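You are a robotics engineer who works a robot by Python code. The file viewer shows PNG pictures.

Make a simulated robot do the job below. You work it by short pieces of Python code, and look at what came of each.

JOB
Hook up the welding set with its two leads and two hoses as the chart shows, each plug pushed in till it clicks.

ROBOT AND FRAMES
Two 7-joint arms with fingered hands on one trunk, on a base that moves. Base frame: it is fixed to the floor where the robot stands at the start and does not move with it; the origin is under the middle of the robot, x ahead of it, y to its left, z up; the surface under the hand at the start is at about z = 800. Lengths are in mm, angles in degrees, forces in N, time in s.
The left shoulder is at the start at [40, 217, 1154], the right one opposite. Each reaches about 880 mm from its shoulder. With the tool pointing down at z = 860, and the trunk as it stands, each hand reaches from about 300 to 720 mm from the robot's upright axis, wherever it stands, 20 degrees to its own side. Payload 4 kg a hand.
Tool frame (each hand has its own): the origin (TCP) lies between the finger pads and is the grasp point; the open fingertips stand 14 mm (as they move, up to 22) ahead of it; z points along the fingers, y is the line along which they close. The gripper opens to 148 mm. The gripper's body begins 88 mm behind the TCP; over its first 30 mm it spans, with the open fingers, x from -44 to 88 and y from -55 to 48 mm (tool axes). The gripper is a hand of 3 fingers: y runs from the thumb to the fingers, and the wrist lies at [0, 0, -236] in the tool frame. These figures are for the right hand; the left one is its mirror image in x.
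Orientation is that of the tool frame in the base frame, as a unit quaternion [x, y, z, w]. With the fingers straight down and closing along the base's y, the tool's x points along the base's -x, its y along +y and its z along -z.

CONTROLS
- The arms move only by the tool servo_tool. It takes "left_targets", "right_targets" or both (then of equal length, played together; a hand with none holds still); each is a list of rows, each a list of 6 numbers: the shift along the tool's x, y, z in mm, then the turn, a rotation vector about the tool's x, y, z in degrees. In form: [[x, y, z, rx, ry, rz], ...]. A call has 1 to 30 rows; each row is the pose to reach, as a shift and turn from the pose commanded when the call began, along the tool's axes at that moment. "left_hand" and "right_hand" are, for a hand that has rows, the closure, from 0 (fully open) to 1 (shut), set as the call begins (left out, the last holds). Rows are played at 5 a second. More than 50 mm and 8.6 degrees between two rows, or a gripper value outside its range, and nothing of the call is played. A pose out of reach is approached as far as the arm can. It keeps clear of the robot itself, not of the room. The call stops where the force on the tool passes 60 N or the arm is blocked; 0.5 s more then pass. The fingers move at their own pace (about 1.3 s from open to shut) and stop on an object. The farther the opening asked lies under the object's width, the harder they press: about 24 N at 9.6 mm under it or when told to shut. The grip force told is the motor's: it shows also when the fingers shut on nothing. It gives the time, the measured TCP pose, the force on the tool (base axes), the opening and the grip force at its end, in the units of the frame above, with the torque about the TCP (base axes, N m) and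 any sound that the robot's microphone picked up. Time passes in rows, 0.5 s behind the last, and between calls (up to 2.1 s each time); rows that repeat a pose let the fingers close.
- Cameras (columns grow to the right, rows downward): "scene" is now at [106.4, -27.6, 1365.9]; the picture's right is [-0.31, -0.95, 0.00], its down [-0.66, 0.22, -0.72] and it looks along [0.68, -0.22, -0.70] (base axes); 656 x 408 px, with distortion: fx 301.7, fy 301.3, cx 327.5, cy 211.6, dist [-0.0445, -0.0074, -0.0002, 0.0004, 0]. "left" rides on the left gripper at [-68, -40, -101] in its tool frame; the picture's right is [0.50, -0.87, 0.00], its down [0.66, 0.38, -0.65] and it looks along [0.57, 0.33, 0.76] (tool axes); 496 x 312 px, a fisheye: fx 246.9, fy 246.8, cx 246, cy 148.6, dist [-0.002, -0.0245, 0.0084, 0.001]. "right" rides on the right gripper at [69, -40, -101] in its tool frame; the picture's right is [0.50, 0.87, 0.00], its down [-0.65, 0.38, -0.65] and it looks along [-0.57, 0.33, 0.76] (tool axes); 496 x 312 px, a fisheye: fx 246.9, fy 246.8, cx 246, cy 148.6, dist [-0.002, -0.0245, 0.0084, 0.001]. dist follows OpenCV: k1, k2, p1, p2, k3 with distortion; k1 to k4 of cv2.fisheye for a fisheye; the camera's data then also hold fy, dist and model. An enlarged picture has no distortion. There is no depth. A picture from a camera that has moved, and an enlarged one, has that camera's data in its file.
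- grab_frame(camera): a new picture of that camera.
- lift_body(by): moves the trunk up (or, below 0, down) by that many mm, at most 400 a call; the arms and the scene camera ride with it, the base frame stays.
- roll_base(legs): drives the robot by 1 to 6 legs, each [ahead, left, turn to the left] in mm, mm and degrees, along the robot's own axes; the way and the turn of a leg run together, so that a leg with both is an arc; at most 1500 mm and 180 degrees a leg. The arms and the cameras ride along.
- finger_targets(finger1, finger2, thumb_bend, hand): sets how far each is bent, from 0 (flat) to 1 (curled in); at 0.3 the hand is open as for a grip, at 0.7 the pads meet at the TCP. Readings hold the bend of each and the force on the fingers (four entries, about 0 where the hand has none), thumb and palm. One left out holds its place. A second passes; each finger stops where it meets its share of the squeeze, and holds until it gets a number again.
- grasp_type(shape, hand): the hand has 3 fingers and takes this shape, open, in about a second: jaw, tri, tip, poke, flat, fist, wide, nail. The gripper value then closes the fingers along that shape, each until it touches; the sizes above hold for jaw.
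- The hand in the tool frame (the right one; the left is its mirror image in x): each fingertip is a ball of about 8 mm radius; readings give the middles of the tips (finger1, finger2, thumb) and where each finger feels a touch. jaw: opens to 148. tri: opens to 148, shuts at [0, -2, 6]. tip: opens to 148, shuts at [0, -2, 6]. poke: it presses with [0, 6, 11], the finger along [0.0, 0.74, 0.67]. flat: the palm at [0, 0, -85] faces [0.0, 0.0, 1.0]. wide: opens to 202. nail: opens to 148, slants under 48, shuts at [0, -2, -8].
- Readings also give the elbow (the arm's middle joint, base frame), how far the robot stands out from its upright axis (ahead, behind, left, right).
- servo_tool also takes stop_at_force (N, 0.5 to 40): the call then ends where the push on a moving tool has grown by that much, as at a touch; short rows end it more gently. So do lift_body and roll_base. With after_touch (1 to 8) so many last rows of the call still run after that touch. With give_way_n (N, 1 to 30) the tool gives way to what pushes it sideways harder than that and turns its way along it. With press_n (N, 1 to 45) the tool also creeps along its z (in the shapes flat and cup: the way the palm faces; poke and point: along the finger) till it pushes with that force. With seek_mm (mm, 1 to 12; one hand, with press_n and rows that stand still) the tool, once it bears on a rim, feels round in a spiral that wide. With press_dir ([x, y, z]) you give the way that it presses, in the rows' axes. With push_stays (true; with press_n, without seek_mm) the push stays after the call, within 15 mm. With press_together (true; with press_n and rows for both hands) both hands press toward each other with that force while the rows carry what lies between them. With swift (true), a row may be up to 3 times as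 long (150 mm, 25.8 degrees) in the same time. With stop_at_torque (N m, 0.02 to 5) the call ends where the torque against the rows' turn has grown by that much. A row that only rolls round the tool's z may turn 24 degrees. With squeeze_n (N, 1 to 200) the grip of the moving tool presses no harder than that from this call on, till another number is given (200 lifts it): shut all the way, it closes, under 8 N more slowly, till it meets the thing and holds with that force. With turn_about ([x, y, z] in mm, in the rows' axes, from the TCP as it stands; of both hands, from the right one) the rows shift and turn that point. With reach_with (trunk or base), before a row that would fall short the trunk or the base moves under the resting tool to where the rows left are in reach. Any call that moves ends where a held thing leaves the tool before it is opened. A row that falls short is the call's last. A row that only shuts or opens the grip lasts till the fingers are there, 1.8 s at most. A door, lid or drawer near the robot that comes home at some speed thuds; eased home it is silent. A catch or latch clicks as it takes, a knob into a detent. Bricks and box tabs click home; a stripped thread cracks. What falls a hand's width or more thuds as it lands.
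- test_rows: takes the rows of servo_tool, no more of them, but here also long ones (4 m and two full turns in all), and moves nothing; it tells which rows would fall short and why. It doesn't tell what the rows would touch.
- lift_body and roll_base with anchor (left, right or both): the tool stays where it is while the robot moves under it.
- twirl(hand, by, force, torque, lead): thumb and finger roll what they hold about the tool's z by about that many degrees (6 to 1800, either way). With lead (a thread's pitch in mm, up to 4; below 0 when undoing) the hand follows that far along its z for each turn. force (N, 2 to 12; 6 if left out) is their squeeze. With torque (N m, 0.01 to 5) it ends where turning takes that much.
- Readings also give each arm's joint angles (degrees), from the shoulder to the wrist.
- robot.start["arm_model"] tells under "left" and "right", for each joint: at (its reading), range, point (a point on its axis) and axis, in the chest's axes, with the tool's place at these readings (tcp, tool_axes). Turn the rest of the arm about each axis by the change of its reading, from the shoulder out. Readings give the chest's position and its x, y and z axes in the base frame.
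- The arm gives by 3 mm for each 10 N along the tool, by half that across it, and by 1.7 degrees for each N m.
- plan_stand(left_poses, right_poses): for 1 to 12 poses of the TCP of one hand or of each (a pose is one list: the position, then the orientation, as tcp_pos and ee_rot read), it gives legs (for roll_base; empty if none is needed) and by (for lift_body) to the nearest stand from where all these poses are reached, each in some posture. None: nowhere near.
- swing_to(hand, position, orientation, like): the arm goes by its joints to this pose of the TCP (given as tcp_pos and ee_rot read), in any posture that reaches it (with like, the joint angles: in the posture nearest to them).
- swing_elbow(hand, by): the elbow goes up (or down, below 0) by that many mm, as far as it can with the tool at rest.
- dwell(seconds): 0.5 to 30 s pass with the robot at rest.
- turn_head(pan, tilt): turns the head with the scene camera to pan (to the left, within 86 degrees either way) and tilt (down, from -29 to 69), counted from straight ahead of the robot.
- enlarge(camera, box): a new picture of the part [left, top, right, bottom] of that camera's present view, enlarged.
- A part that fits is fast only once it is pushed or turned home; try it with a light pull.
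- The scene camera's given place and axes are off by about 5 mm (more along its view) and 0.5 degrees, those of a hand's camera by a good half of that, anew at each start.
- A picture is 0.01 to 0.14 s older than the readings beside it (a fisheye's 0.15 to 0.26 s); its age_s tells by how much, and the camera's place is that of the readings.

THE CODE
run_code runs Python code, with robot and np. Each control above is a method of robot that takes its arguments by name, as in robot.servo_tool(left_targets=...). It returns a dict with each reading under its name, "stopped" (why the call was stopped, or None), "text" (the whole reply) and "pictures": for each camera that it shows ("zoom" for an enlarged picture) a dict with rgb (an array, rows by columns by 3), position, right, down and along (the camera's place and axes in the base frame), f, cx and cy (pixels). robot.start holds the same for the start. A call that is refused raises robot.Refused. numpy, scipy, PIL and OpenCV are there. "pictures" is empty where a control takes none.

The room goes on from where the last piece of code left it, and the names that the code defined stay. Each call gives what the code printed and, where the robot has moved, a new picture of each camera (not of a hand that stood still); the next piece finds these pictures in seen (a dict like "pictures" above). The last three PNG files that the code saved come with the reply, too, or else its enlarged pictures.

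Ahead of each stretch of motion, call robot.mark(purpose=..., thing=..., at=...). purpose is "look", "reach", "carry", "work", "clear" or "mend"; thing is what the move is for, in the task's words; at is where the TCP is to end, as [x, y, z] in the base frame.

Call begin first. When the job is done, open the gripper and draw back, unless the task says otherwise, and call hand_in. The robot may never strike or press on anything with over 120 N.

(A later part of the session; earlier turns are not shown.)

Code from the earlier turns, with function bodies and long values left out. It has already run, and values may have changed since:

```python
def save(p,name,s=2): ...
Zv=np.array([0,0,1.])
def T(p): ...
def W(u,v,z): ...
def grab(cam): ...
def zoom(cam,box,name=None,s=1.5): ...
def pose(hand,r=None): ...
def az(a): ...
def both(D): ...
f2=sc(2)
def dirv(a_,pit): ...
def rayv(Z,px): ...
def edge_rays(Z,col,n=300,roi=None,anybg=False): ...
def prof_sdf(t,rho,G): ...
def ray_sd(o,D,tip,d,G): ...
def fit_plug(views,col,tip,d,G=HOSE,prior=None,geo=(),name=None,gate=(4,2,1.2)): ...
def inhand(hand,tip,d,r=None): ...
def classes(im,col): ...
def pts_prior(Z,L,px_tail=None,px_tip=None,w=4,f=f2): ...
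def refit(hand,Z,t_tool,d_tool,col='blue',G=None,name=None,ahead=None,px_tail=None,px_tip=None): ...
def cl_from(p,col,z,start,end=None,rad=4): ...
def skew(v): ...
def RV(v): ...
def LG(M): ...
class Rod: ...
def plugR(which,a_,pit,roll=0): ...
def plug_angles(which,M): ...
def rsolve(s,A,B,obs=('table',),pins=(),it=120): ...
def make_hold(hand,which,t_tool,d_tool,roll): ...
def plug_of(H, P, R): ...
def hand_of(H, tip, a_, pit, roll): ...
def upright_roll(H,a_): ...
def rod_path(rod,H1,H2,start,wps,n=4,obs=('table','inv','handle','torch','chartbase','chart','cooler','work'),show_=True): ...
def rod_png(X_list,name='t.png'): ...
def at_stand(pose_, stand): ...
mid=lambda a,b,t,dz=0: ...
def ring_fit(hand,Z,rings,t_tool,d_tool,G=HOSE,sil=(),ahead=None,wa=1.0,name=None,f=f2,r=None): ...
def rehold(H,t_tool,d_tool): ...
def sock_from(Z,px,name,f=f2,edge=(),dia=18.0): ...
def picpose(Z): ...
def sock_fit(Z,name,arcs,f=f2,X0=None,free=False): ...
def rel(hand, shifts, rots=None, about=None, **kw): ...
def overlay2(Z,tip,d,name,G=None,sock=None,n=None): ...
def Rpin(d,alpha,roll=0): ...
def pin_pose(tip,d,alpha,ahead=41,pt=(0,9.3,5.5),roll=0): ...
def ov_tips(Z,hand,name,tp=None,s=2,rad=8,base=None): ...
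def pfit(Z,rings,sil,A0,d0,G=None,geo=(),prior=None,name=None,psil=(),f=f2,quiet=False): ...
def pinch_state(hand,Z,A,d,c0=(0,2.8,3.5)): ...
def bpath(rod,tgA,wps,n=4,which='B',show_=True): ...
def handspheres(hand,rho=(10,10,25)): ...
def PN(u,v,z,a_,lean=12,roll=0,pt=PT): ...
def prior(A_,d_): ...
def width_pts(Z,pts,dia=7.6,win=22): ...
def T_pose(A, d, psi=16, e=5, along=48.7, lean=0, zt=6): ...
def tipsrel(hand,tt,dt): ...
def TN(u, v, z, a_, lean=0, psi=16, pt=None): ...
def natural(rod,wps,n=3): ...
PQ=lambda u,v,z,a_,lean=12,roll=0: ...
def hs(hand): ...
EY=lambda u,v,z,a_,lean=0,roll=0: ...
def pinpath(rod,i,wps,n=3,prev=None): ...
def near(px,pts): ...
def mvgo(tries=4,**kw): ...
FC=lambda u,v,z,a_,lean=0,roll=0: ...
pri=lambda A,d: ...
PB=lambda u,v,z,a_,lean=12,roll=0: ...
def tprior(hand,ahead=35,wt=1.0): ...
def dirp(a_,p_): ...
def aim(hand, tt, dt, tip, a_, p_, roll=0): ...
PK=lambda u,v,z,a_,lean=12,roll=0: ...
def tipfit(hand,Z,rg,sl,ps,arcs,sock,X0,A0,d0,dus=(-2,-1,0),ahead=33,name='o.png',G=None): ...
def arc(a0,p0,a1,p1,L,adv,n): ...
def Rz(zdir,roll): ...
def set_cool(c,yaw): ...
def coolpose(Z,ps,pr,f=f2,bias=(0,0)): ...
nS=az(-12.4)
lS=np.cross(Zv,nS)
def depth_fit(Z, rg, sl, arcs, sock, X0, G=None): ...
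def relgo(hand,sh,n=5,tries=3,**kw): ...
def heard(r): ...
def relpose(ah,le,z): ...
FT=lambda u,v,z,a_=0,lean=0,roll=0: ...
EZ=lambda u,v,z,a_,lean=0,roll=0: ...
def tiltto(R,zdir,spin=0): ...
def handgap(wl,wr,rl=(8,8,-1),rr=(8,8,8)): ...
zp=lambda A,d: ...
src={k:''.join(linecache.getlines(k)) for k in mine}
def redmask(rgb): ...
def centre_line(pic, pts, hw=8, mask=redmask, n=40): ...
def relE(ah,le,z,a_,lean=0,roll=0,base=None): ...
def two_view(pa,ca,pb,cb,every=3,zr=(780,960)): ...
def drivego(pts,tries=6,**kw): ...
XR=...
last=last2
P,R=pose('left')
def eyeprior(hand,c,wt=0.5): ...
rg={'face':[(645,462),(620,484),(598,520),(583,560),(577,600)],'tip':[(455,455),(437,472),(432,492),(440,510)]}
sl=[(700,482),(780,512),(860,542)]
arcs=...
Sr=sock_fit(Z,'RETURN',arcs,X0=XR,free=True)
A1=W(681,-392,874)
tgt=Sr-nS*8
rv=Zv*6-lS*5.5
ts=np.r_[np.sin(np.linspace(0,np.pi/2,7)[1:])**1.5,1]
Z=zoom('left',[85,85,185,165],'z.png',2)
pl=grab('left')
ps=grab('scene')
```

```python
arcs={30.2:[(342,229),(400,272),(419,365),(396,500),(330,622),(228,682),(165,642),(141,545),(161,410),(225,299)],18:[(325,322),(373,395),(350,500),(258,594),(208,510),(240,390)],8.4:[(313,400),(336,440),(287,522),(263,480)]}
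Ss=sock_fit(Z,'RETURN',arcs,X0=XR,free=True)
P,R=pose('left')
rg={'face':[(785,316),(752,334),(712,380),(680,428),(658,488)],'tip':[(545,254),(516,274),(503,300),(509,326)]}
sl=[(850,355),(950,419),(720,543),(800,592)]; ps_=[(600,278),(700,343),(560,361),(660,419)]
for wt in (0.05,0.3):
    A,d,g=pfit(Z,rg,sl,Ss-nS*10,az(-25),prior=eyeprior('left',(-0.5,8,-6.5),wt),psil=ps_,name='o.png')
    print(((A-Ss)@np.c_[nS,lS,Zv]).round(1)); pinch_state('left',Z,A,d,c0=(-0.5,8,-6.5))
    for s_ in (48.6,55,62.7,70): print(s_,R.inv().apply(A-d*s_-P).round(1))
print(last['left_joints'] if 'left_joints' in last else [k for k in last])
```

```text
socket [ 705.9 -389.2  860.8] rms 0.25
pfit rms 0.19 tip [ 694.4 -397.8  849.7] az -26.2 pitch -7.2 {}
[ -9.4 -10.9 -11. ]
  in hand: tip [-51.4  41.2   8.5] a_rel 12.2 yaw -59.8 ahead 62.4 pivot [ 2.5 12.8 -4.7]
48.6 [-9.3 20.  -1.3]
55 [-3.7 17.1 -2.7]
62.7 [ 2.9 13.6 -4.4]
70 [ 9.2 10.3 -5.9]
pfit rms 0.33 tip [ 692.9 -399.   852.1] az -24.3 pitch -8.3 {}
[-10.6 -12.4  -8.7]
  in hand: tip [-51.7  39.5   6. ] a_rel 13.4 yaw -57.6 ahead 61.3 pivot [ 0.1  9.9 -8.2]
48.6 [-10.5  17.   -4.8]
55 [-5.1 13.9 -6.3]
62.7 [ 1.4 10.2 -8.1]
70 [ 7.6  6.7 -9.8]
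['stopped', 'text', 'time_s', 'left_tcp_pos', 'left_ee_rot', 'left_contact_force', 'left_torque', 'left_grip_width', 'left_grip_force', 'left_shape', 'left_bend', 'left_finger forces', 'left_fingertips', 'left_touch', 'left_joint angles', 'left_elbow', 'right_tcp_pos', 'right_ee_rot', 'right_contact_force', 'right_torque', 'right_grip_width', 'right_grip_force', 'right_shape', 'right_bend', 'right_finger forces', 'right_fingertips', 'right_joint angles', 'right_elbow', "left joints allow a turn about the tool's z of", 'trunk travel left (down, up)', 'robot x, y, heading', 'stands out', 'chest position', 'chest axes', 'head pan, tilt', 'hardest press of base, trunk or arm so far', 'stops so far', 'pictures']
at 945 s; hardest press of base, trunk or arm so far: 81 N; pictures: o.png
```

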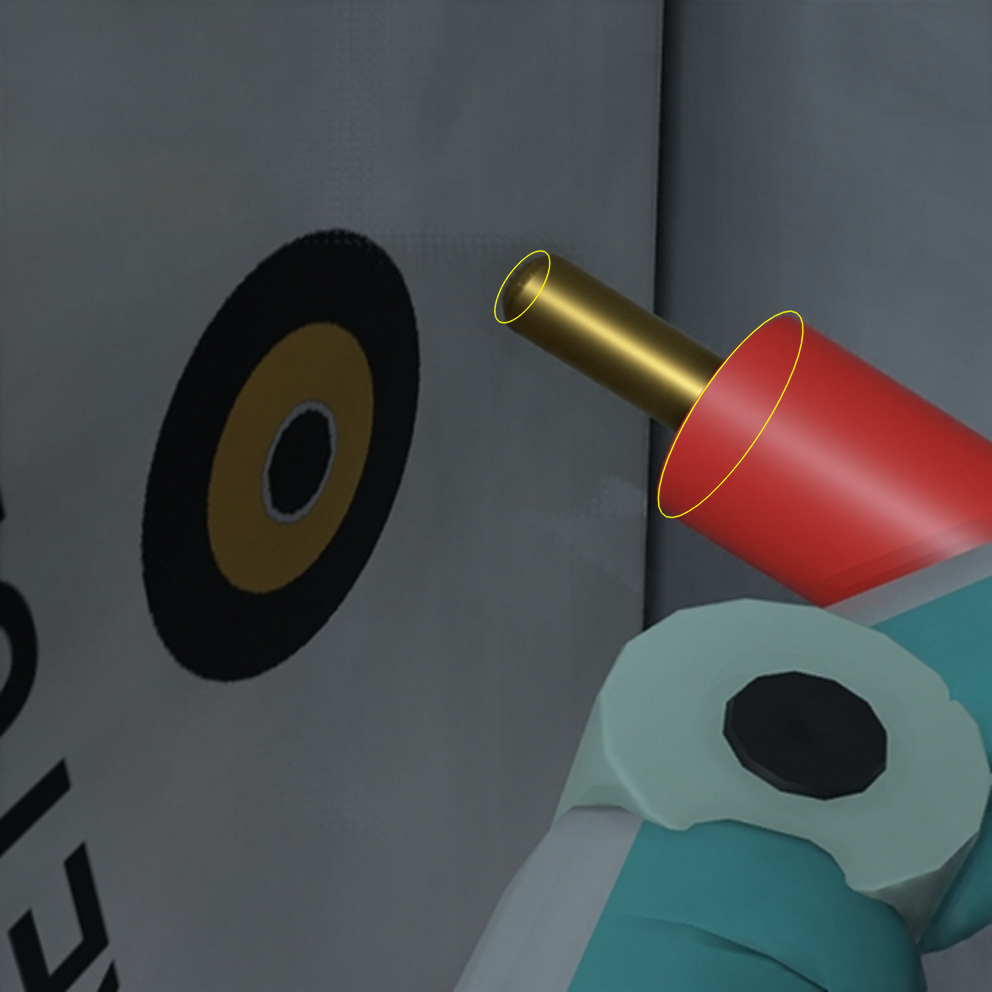

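```python
P,R=pose('left')
sh=nS*3+lS*8.5+Zv*7.5
robot.mark(purpose='carry',thing='red hose plug to COOLER RETURN',at=[float(x) for x in P+sh])
r=relgo('left',sh,n=4,stop_at_force=4)
Z=zoom('left',[85,85,185,165],'z.png',2)
```

```text
moved [4.5 9.1 7.6] | None | heard None | F [ 0.3 -0.   0.1]
   left bend [0.73, 0.7, 0.91] ff [0.0, 0.1, 0.1, 0.1, 0.1] tips [[-2.9, 0.8, 2.3], [8.3, 6.1, 4.4], [-0.3, 3.2, -16.6]] touch None force [ 0.3 -0.   0.1] tq [-40.6  29.1 -40. ]
at 947 s; hardest press of base, trunk or arm so far: 81 N; pictures: scene, left, z.png
```

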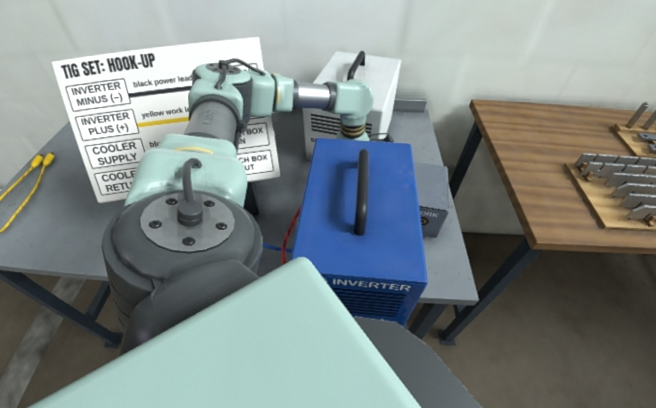

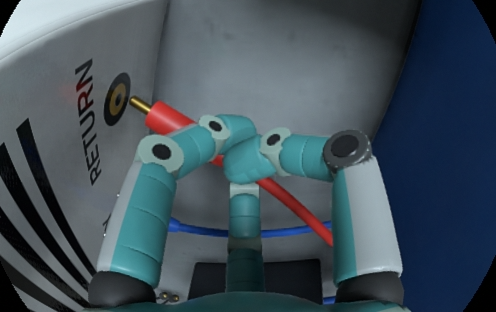

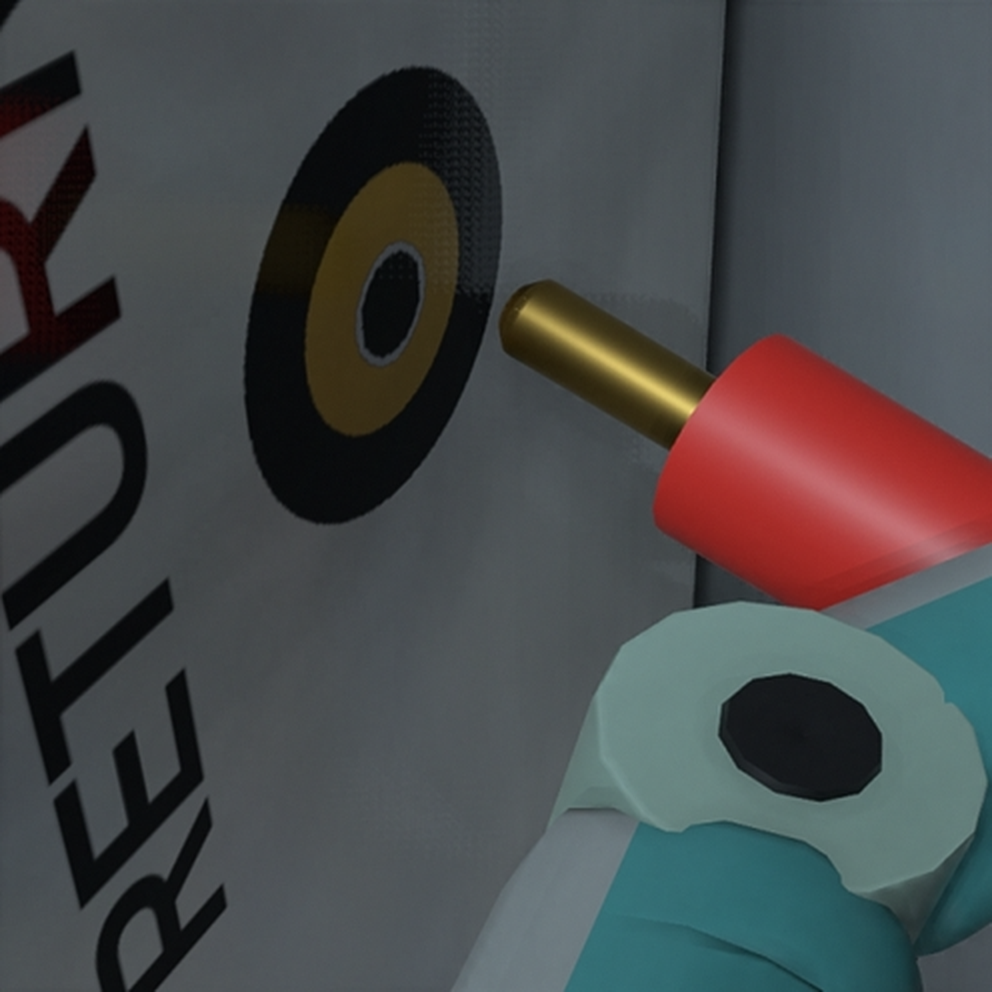

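```python
Z=zoom('left',[85,85,185,165],'z.png',2)
arcs={30.2:[(418,66),(480,105),(502,205),(478,350),(410,468),(330,524),(267,478),(245,370),(262,240),(315,135)],18:[(411,162),(459,240),(436,345),(354,437),(305,345),(333,228)],8.4:[(402,240),(425,280),(381,366),(357,320)]}
Ss=sock_fit(Z,'RETURN',arcs,X0=XR,free=True)
P,R=pose('left')
rg={'face':[(779,335),(746,354),(708,398),(675,446),(653,508)],'tip':[(545,279),(514,298),(499,325),(506,352)]}
sl=[(850,376),(950,437),(720,564),(790,606)]; ps_=[(600,304),(700,366),(560,385),(660,443)]
for wt in (0.02,0.3):
    A,d,g=pfit(Z,rg,sl,Ss-nS*10,az(-25),prior=eyeprior('left',(0.5,10,-6.5),wt),psil=ps_,name='o.png')
    print(((A-Ss)@np.c_[nS,lS,Zv]).round(1)); pinch_state('left',Z,A,d,c0=(-0.5,8,-6.5))
print(last['left_joint angles'])
```

```text
socket [ 707.1 -388.8  859.8] rms 0.31
pfit rms 0.18 tip [ 700.3 -387.4  856.6] az -24.8 pitch -7.3 {}
[-7.  -0.1 -3.1]
  in hand: tip [-50.3  42.9   8.5] a_rel 12.3 yaw -58.6 ahead 62.3 pivot [ 2.9 13.3 -4.8]
pfit rms 0.23 tip [ 698.9 -388.5  858.6] az -23.3 pitch -8.6 {}
[-8.1 -1.5 -1.2]
  in hand: tip [-50.5  41.3   6.4] a_rel 13.6 yaw -56.8 ahead 61.4 pivot [ 0.8 10.9 -8. ]
[68.5, 69.8, -85.3, 80.3, 104.4, -83.2, 122.1]
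at 947 s; hardest press of base, trunk or arm so far: 81 N; pictures: z.png, o.png
```

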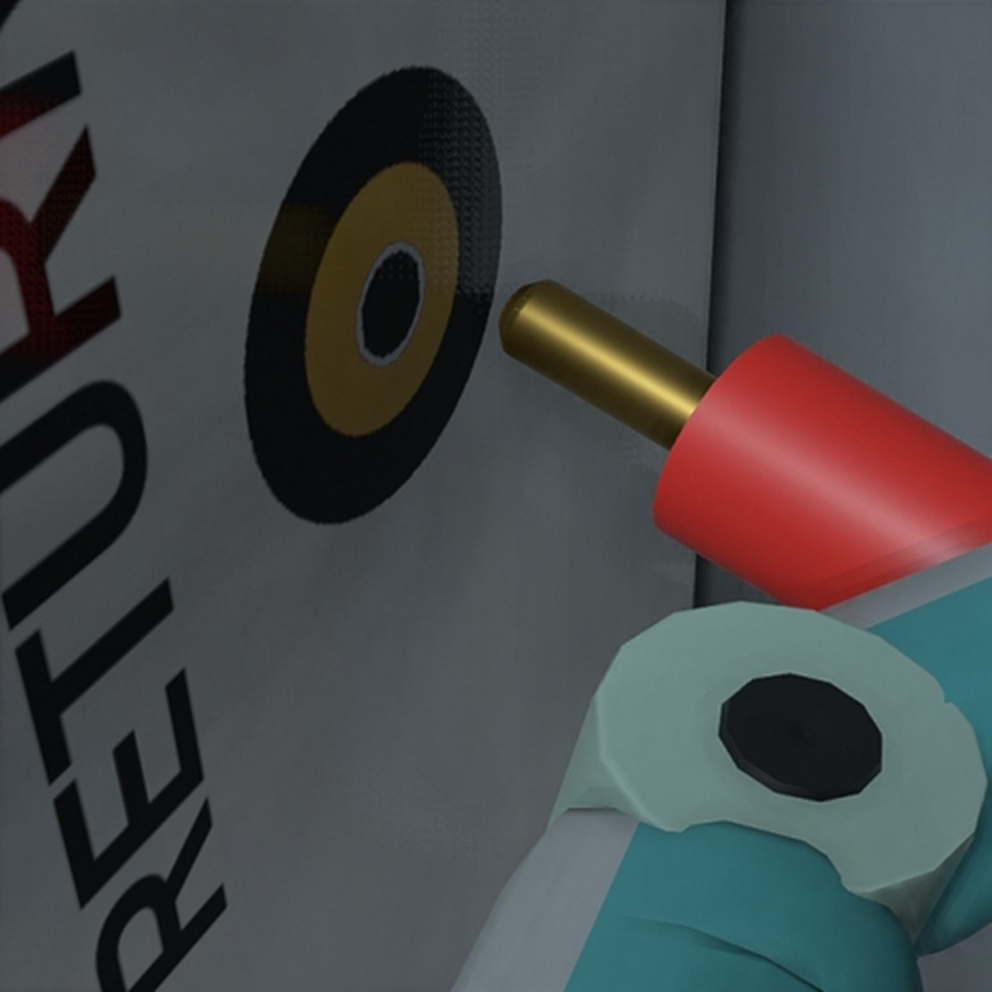

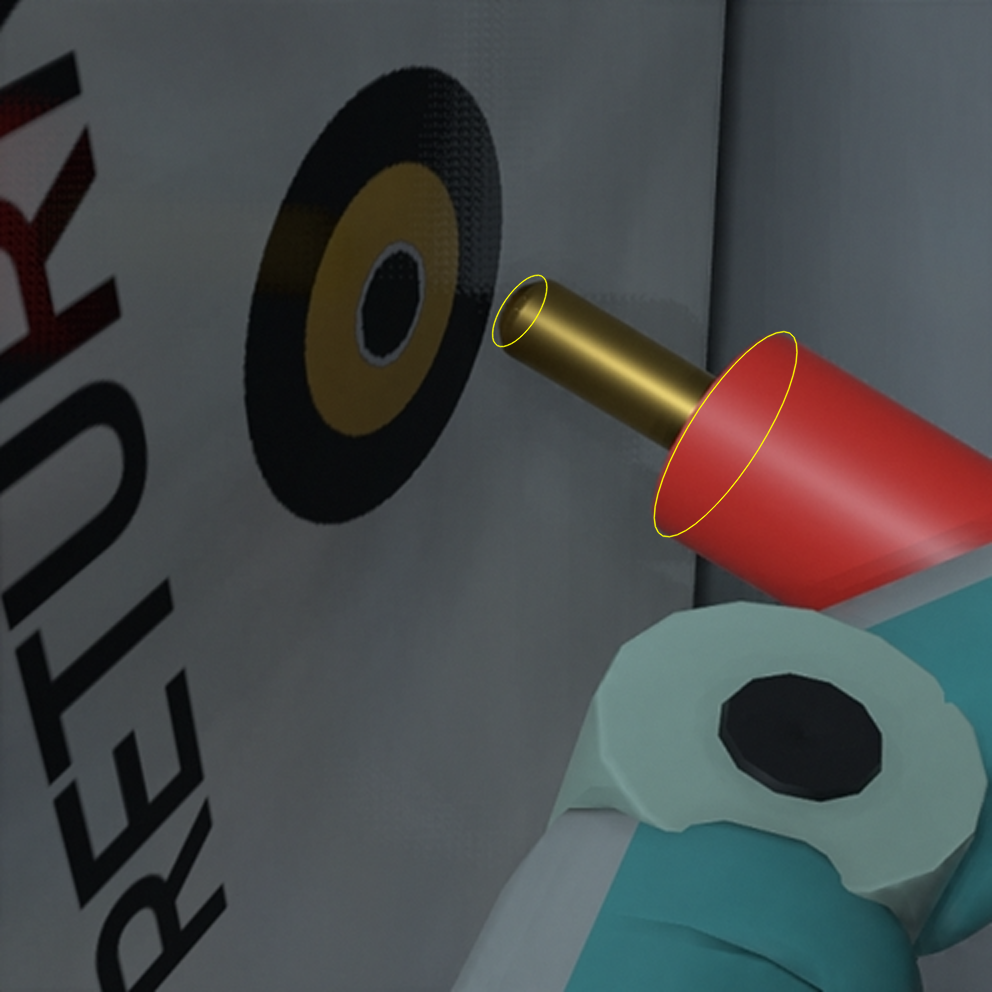

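```python
P,R=pose('left')
sh=nS*5.5+lS*0+Zv*3.0
robot.mark(purpose='work',thing='red hose plug into COOLER RETURN',at=[float(x) for x in P+sh])
r=relgo('left',sh,n=3,stop_at_force=3)
Z=zoom('left',[85,70,185,150],'z.png',2)
```

```text
moved [ 6.4 -1.3  2.4] | None | heard None | F [-1.7  0.6  0.2]
   left bend [0.73, 0.7, 0.91] ff [2.5, 0.0, 0.1, 0.0, 0.5] tips [[-2.4, 2.0, 1.2], [8.3, 6.1, 4.4], [-0.1, 4.1, -16.9]] touch [[-6.6, 9.2, -2.9], None, [-0.8, 10.0, -10.8]] force [-1.7  0.6  0.2] tq [ 22.1  -3.5 -50. ]
at 948 s; hardest press of base, trunk or arm so far: 81 N; pictures: scene, left, z.png
```

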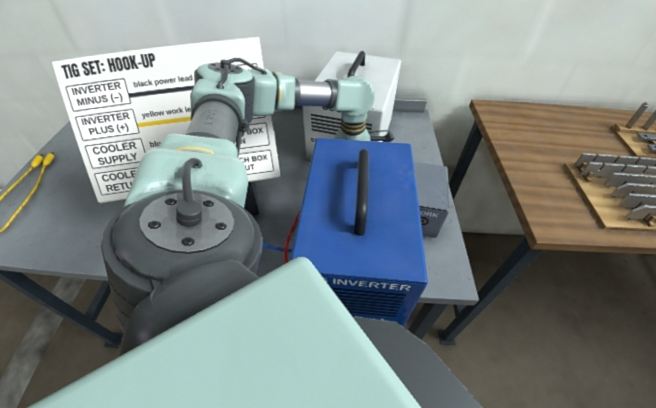

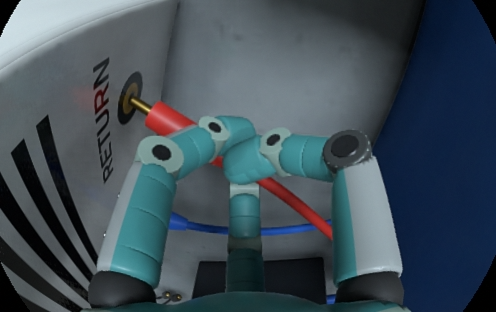

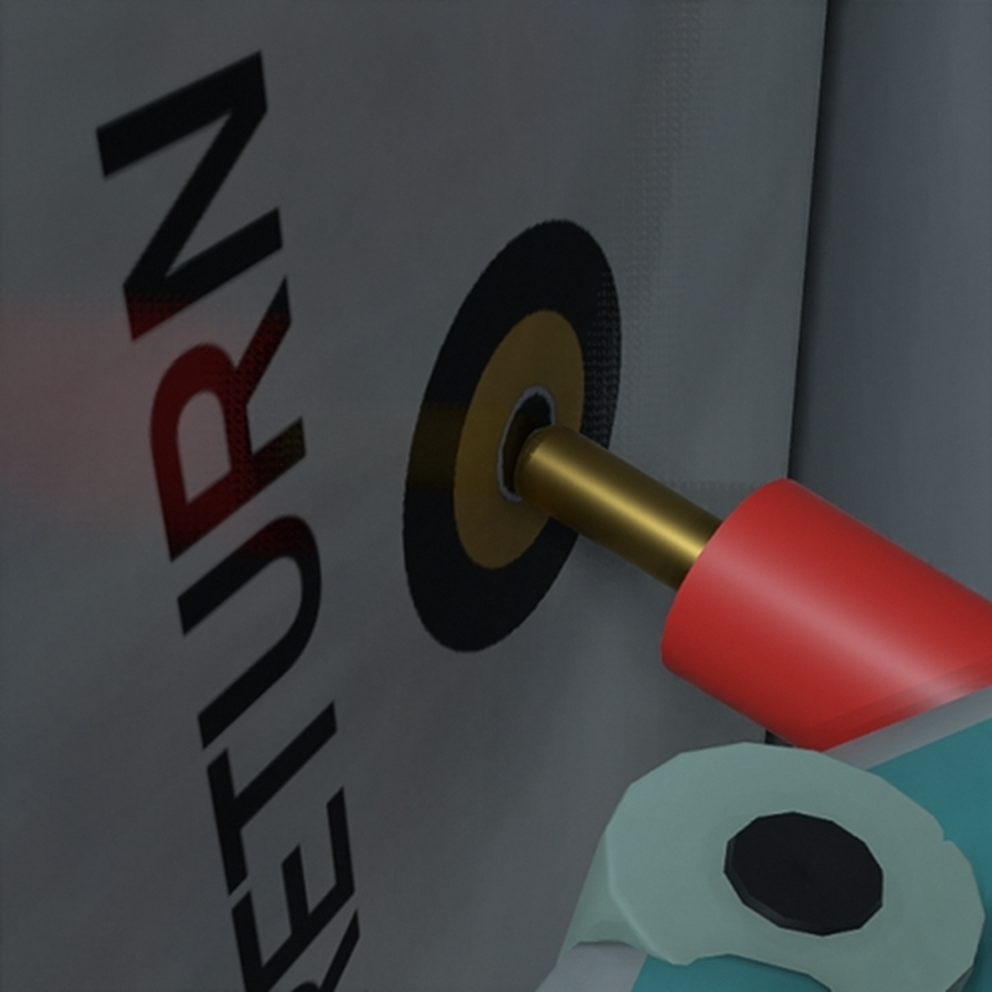

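```python
Z=zoom('left',[110,80,160,120],'z.png',2)
```

```text
at 948 s; hardest press of base, trunk or arm so far: 81 N; pictures: z.png
```

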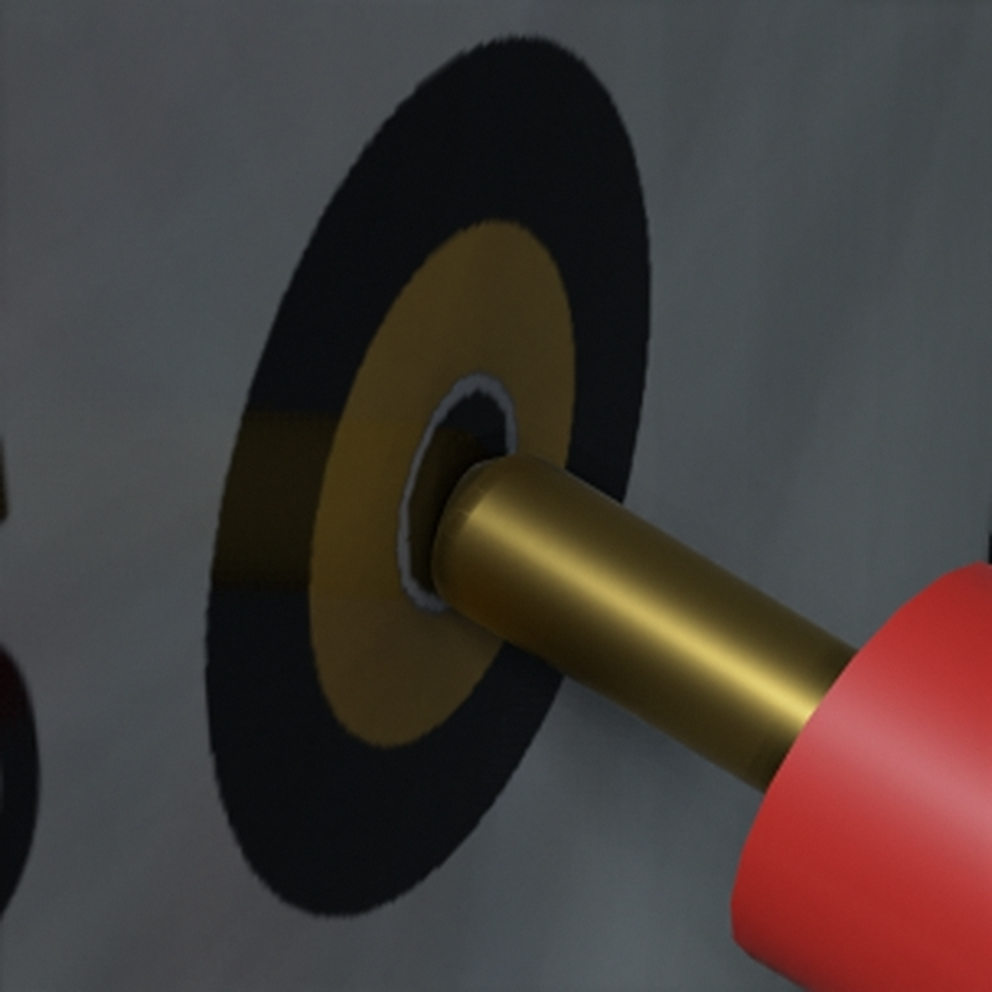

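```python
P,R=pose('left')
sh=nS*5.5-lS*1.8-Zv*0.3
robot.mark(purpose='work',thing='red hose plug into COOLER RETURN',at=[float(x) for x in P+sh])
r=relgo('left',sh,n=3,stop_at_force=3.5)
Z=zoom('left',[95,70,195,150],'z.png',2)
```

```text
moved [ 2.4 -3.   0.9] | stopped in row 4 (left hand): the force on the tool changed by as much as was asked; the commanded pose now lies on the row's line, as far along as the tool got | heard None | F [-4.5  2.6 -0.6]
   left bend [0.73, 0.7, 0.91] ff [2.7, 0.1, 0.0, 0.0, 1.1] tips [[-4.1, 2.0, 0.8], [8.3, 4.5, 4.7], [-0.1, 4.1, -16.9]] touch [[-11.8, 11.1, -5.2], None, [1.6, 10.3, -10.9]] force [-4.5  2.6 -0.6] tq [-44.7 -24.6 -50. ]
at 950 s; hardest press of base, trunk or arm so far: 81 N; pictures: scene, left, z.png
```

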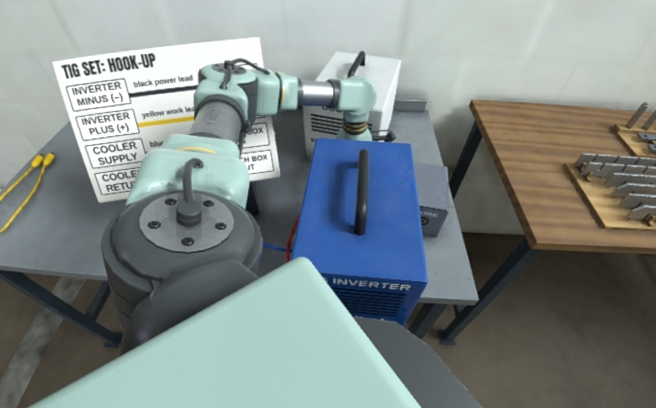

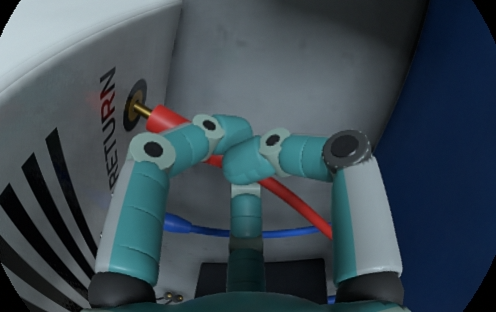

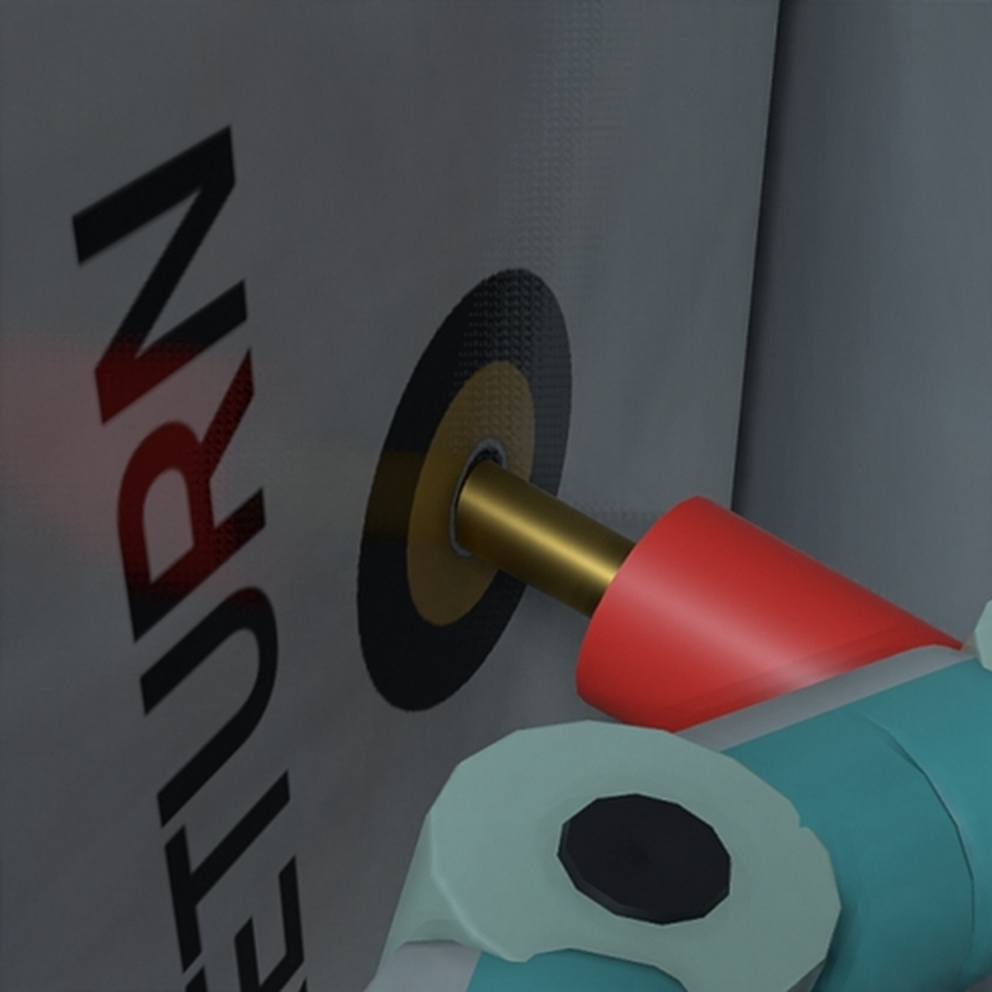

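```python
Z=zoom('left',[95,70,195,150],'z.png',2)
arcs={30.2:[(520,268),(560,300),(571,400),(480,650),(412,711),(368,670),(357,590),(385,450),(450,318)],18:[(505,360),(535,410),(440,627),(407,555),(440,420)]}
Ss=sock_fit(Z,'RETURN',arcs,X0=XR,free=True)
P,R=pose('left')
rg={'face':[(695,497),(660,518),(620,568),(590,620),(577,675)]}
sl=[(760,530),(900,613),(620,716),(640,726)]; ps_=[(520,478),(620,536),(500,565),(580,610)]
for wt in (0.02,0.3):
    A,d,g=pfit(Z,rg,sl,Ss+nS*3,az(-22),prior=eyeprior('left',(0.5,10,-6.5),wt),psil=ps_,name='o.png')
    print(((A-Ss)@np.c_[nS,lS,Zv]).round(1)); pinch_state('left',Z,A,d,c0=(-0.5,8,-6.5))
pl=grab('left'); save(pl,'l.png',2)
o,r_=rayv(Z,f2(645,858)); 
for zt in (-10,-20,-30,-40):
    ot=R.inv().apply(o-P); rt=R.inv().apply(r_); t=(zt-ot[2])/rt[2]; X=o+r_*t; print(zt,(ot+rt*t).round(1),'dist',round(t,1),'to panel',((Ss-X)@nS).round(1),T(X))
print(T(P),(Ss-P)@nS, Z['f'], T(R.apply([0,1000,0])),T(R.apply([0,0,1000])))
```

```text
socket [ 707.  -388.7  858.4] rms 0.38
pfit rms 0.12 tip [ 709.4 -388.7  857.9] az -21.7 pitch -8.7 {}
[ 2.3  0.5 -0.5]
  in hand: tip [-47.   46.4  10.7] a_rel 13.8 yaw -55.1 ahead 62.2 pivot [ 4.  14.  -4.1]
pfit rms 0.17 tip [ 708.6 -388.3  858. ] az -18.5 pitch -12.0 {}
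[ 1.4  0.7 -0.4]
  in hand: tip [-46.2  46.   10.6] a_rel 17.1 yaw -51.0 ahead 61.7 pivot [ 1.7 11.6 -7.6]
-10 [-27.2  39.  -10. ] dist 129.8 to panel 20.1 [ 689.4 -375.3  877.8]
-20 [-31.9  30.  -20. ] dist 115.5 to panel 23.5 [ 683.9 -384.2  887.5]
-30 [-36.6  21.  -30. ] dist 101.3 to panel 27.0 [ 678.4 -393.2  897.1]
-40 [-41.3  12.  -40. ] dist 87.0 to panel 30.5 [ 672.9 -402.1  906.8]
[ 643.  -376.   863.4] 65.19407833081459 940.2 [809.1 583.5  69.6] [  94.8  -12.6 -995.4]
at 950 s; hardest press of base, trunk or arm so far: 81 N; pictures: z.png, o.png, l.png
```

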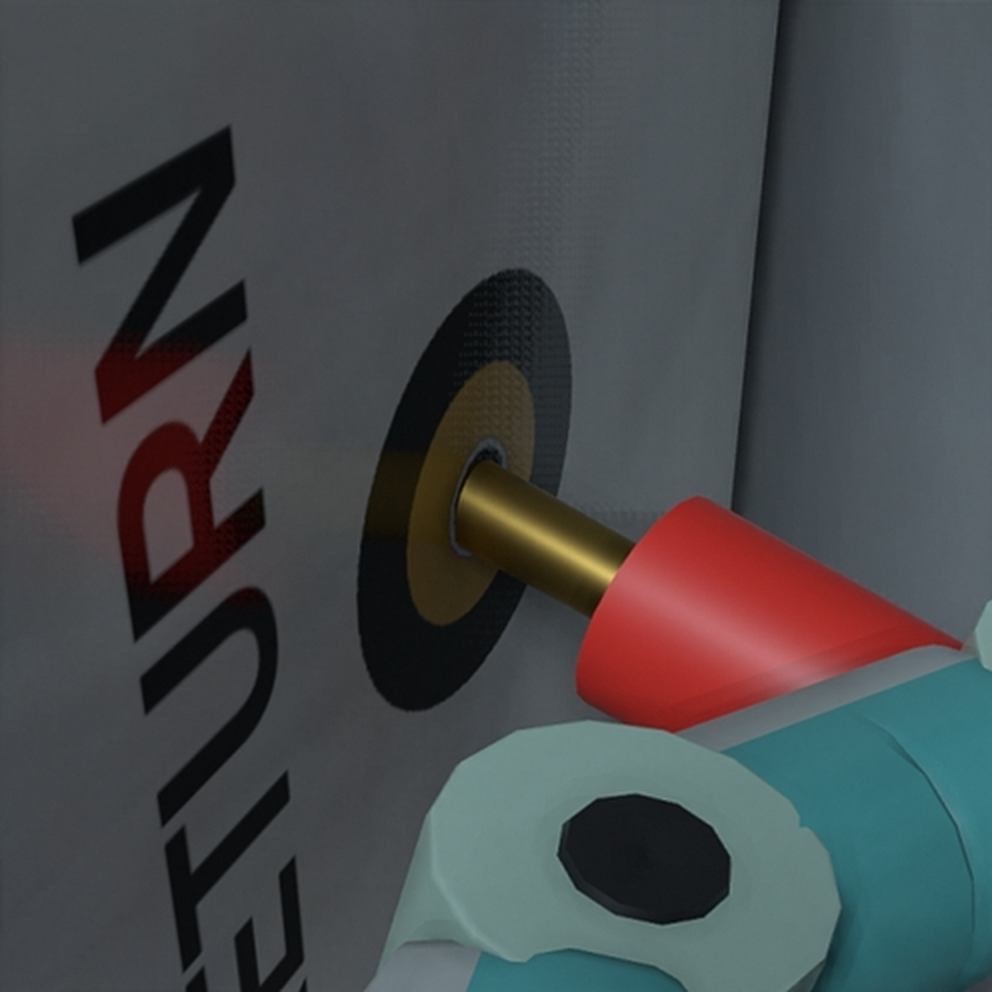

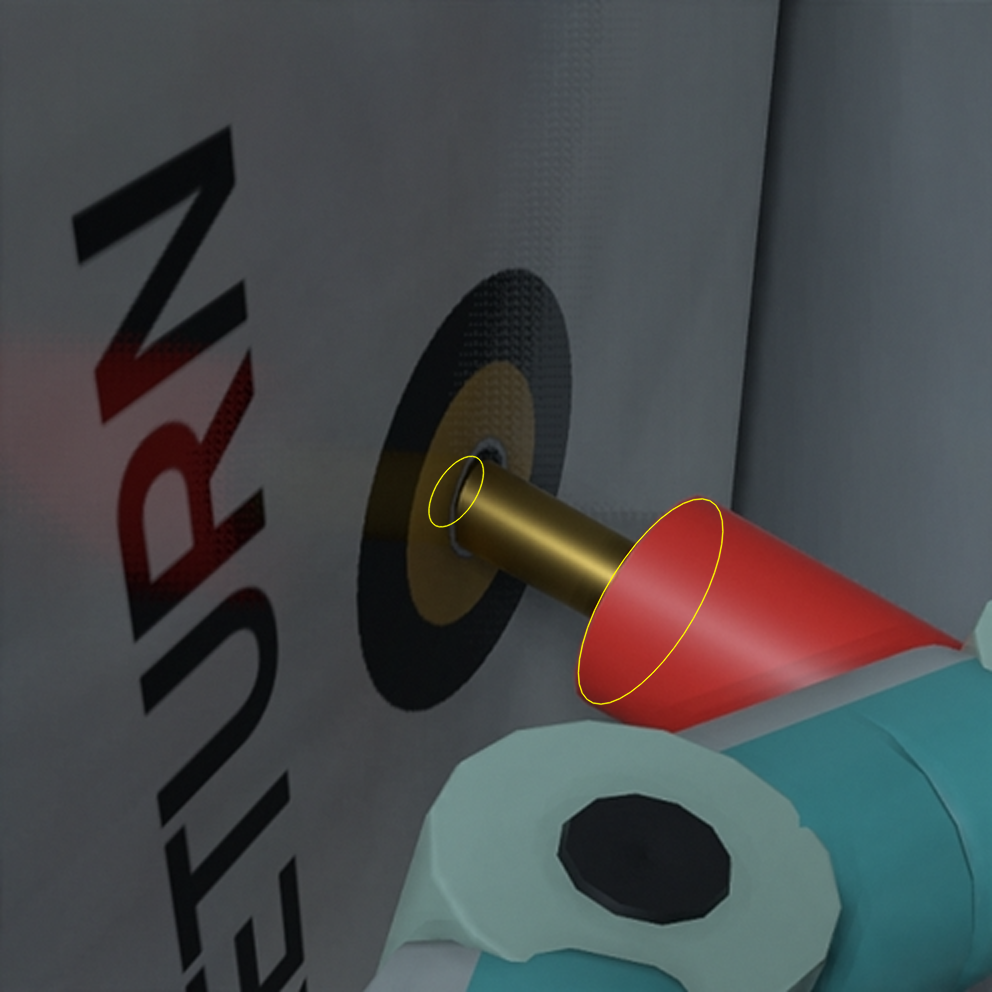

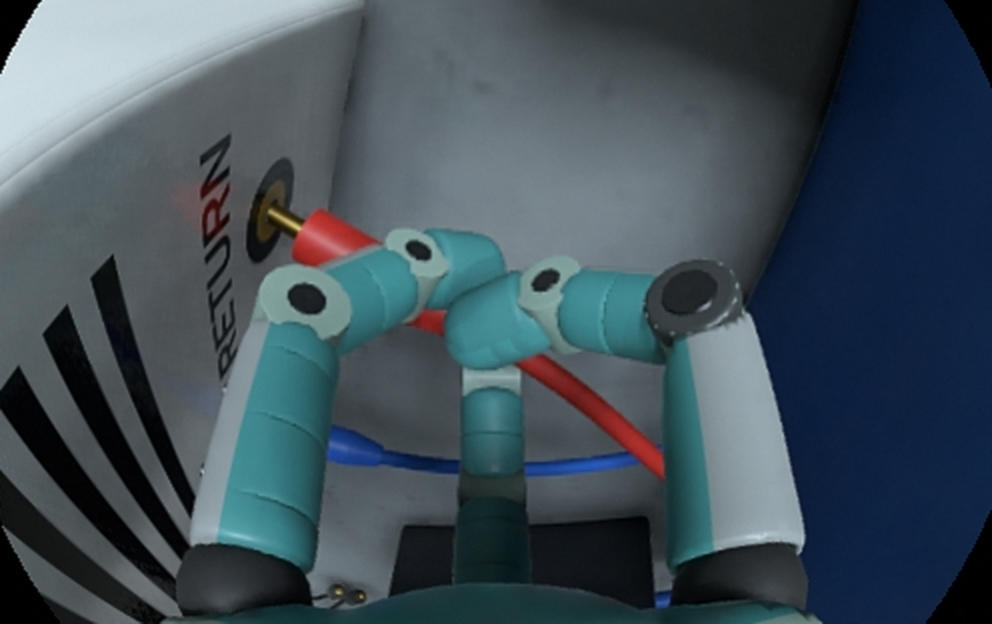

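```python
P,R=pose('left')
sh=nS*2.5-lS*8-Zv*8.5
robot.mark(purpose='work',thing='red hose plug into COOLER RETURN',at=[float(x) for x in P+sh])
r=relgo('left',sh,n=5,stop_at_force=4.5)
Z=zoom('left',[95,70,195,150],'z.png',2)
```

```text
moved [ 0.7 -7.1 -8. ] | stopped in row 6 (left hand): the held thing left the tool; the commanded pose is now the measured one | heard None | F [-2.5  2.5  0.8]
   left bend [0.73, 0.69, 0.92] ff [0.2, 0.0, 0.0, 0.0, 2.5] tips [[-2.4, -1.2, 1.8], [9.5, 2.9, 5.2], [-0.5, 4.6, -17.8]] touch [None, None, [1.7, 9.1, -11.9]] force [-2.5  2.5  0.8] tq [-61.3 -71.7  20. ]
moved [-1.6 -1.1 -1.2] | None | heard None | F [-4.5  1.9  0.7]
   left bend [0.73, 0.69, 0.92] ff [4.5, 0.0, 0.0, 0.0, 1.8] tips [[-1.8, 1.5, 2.6], [10.0, 3.5, 6.1], [-0.5, 4.6, -17.8]] touch [[-7.4, 11.1, -4.5], None, [1.8, 10.0, -12.6]] force [-4.5  1.9  0.7] tq [ 12.  -38.1 -60. ]
at 954 s; hardest press of base, trunk or arm so far: 81 N; pictures: scene, left, z.png
```

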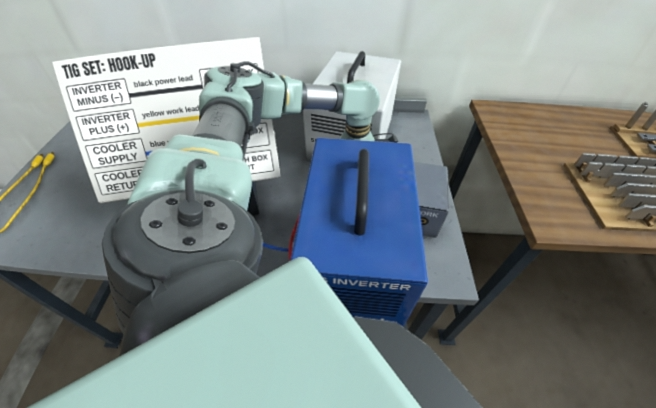

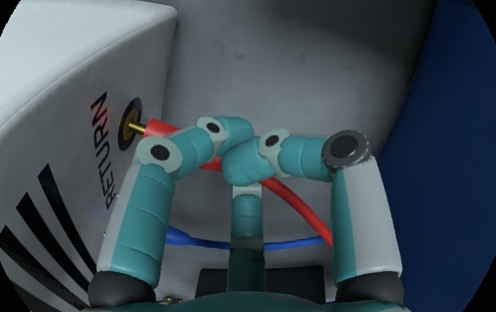

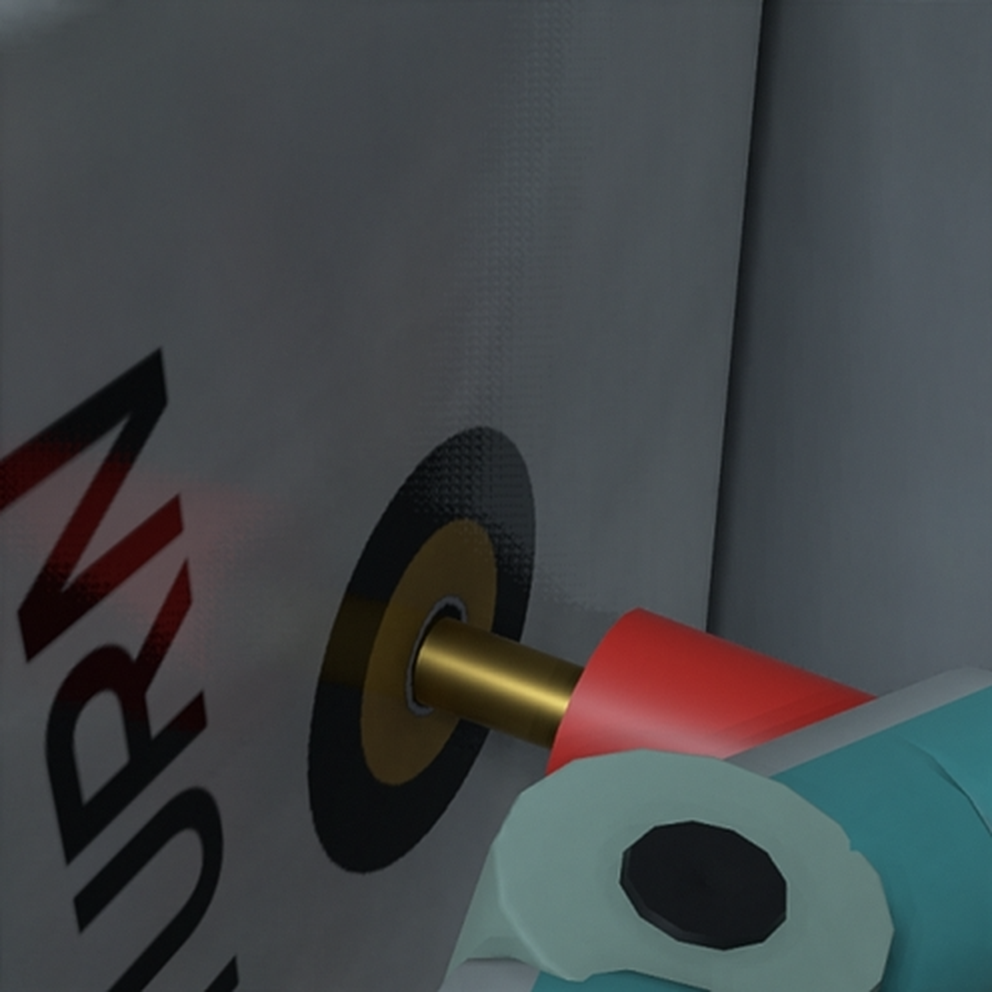

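```python
Z=zoom('left',[95,70,195,150],'z.png',2)
arcs={30.2:[(485,426),(523,458),(535,550),(430,815),(363,872),(320,835),(308,760),(338,605),(410,478)],18:[(469,519),(497,570),(394,785),(360,718),(398,580)]}
Ss=sock_fit(Z,'RETURN',arcs,X0=XR,free=True)
P,R=pose('left')
rg={'face':[(636,608),(607,632),(583,670),(562,720),(549,768)]}
sl=[(700,631),(850,686)]; ps_=[(470,625),(570,660),(465,718),(540,743)]
for wt in (0.02,0.3):
    pr=lambda A,d:eyeprior('left',(2,12,-6),wt)(A,d)+list(0.7*((Ss-A)-d*((Ss-A)@d)))
    A,d,g=pfit(Z,rg,sl,Ss+nS*3,az(-14),prior=pr,psil=ps_,name='o.png')
    print(((A-Ss)@np.c_[nS,lS,Zv]).round(1)); pinch_state('left',Z,A,d,c0=(-0.5,8,-6.5))
print(T(P))
```

```text
socket [ 707.6 -388.7  857.8] rms 0.28
pfit rms 0.16 tip [ 711.1 -389.4  858. ] az -15.3 pitch -1.9 {}
[3.6 0.1 0.2]
  in hand: tip [-43.2  51.7   1.2] a_rel 7.3 yaw -50.4 ahead 61.2 pivot [ 4.  13.5 -6.6]
pfit rms 0.19 tip [ 710.7 -389.1  858. ] az -13.4 pitch -3.4 {}
[3.1 0.3 0.2]
  in hand: tip [-42.7  51.6   1.2] a_rel 8.7 yaw -48.3 ahead 60.9 pivot [ 2.7 12.1 -8.1]
[ 642.1 -384.3  854.2]
at 954 s; hardest press of base, trunk or arm so far: 81 N; pictures: z.png, o.png
```

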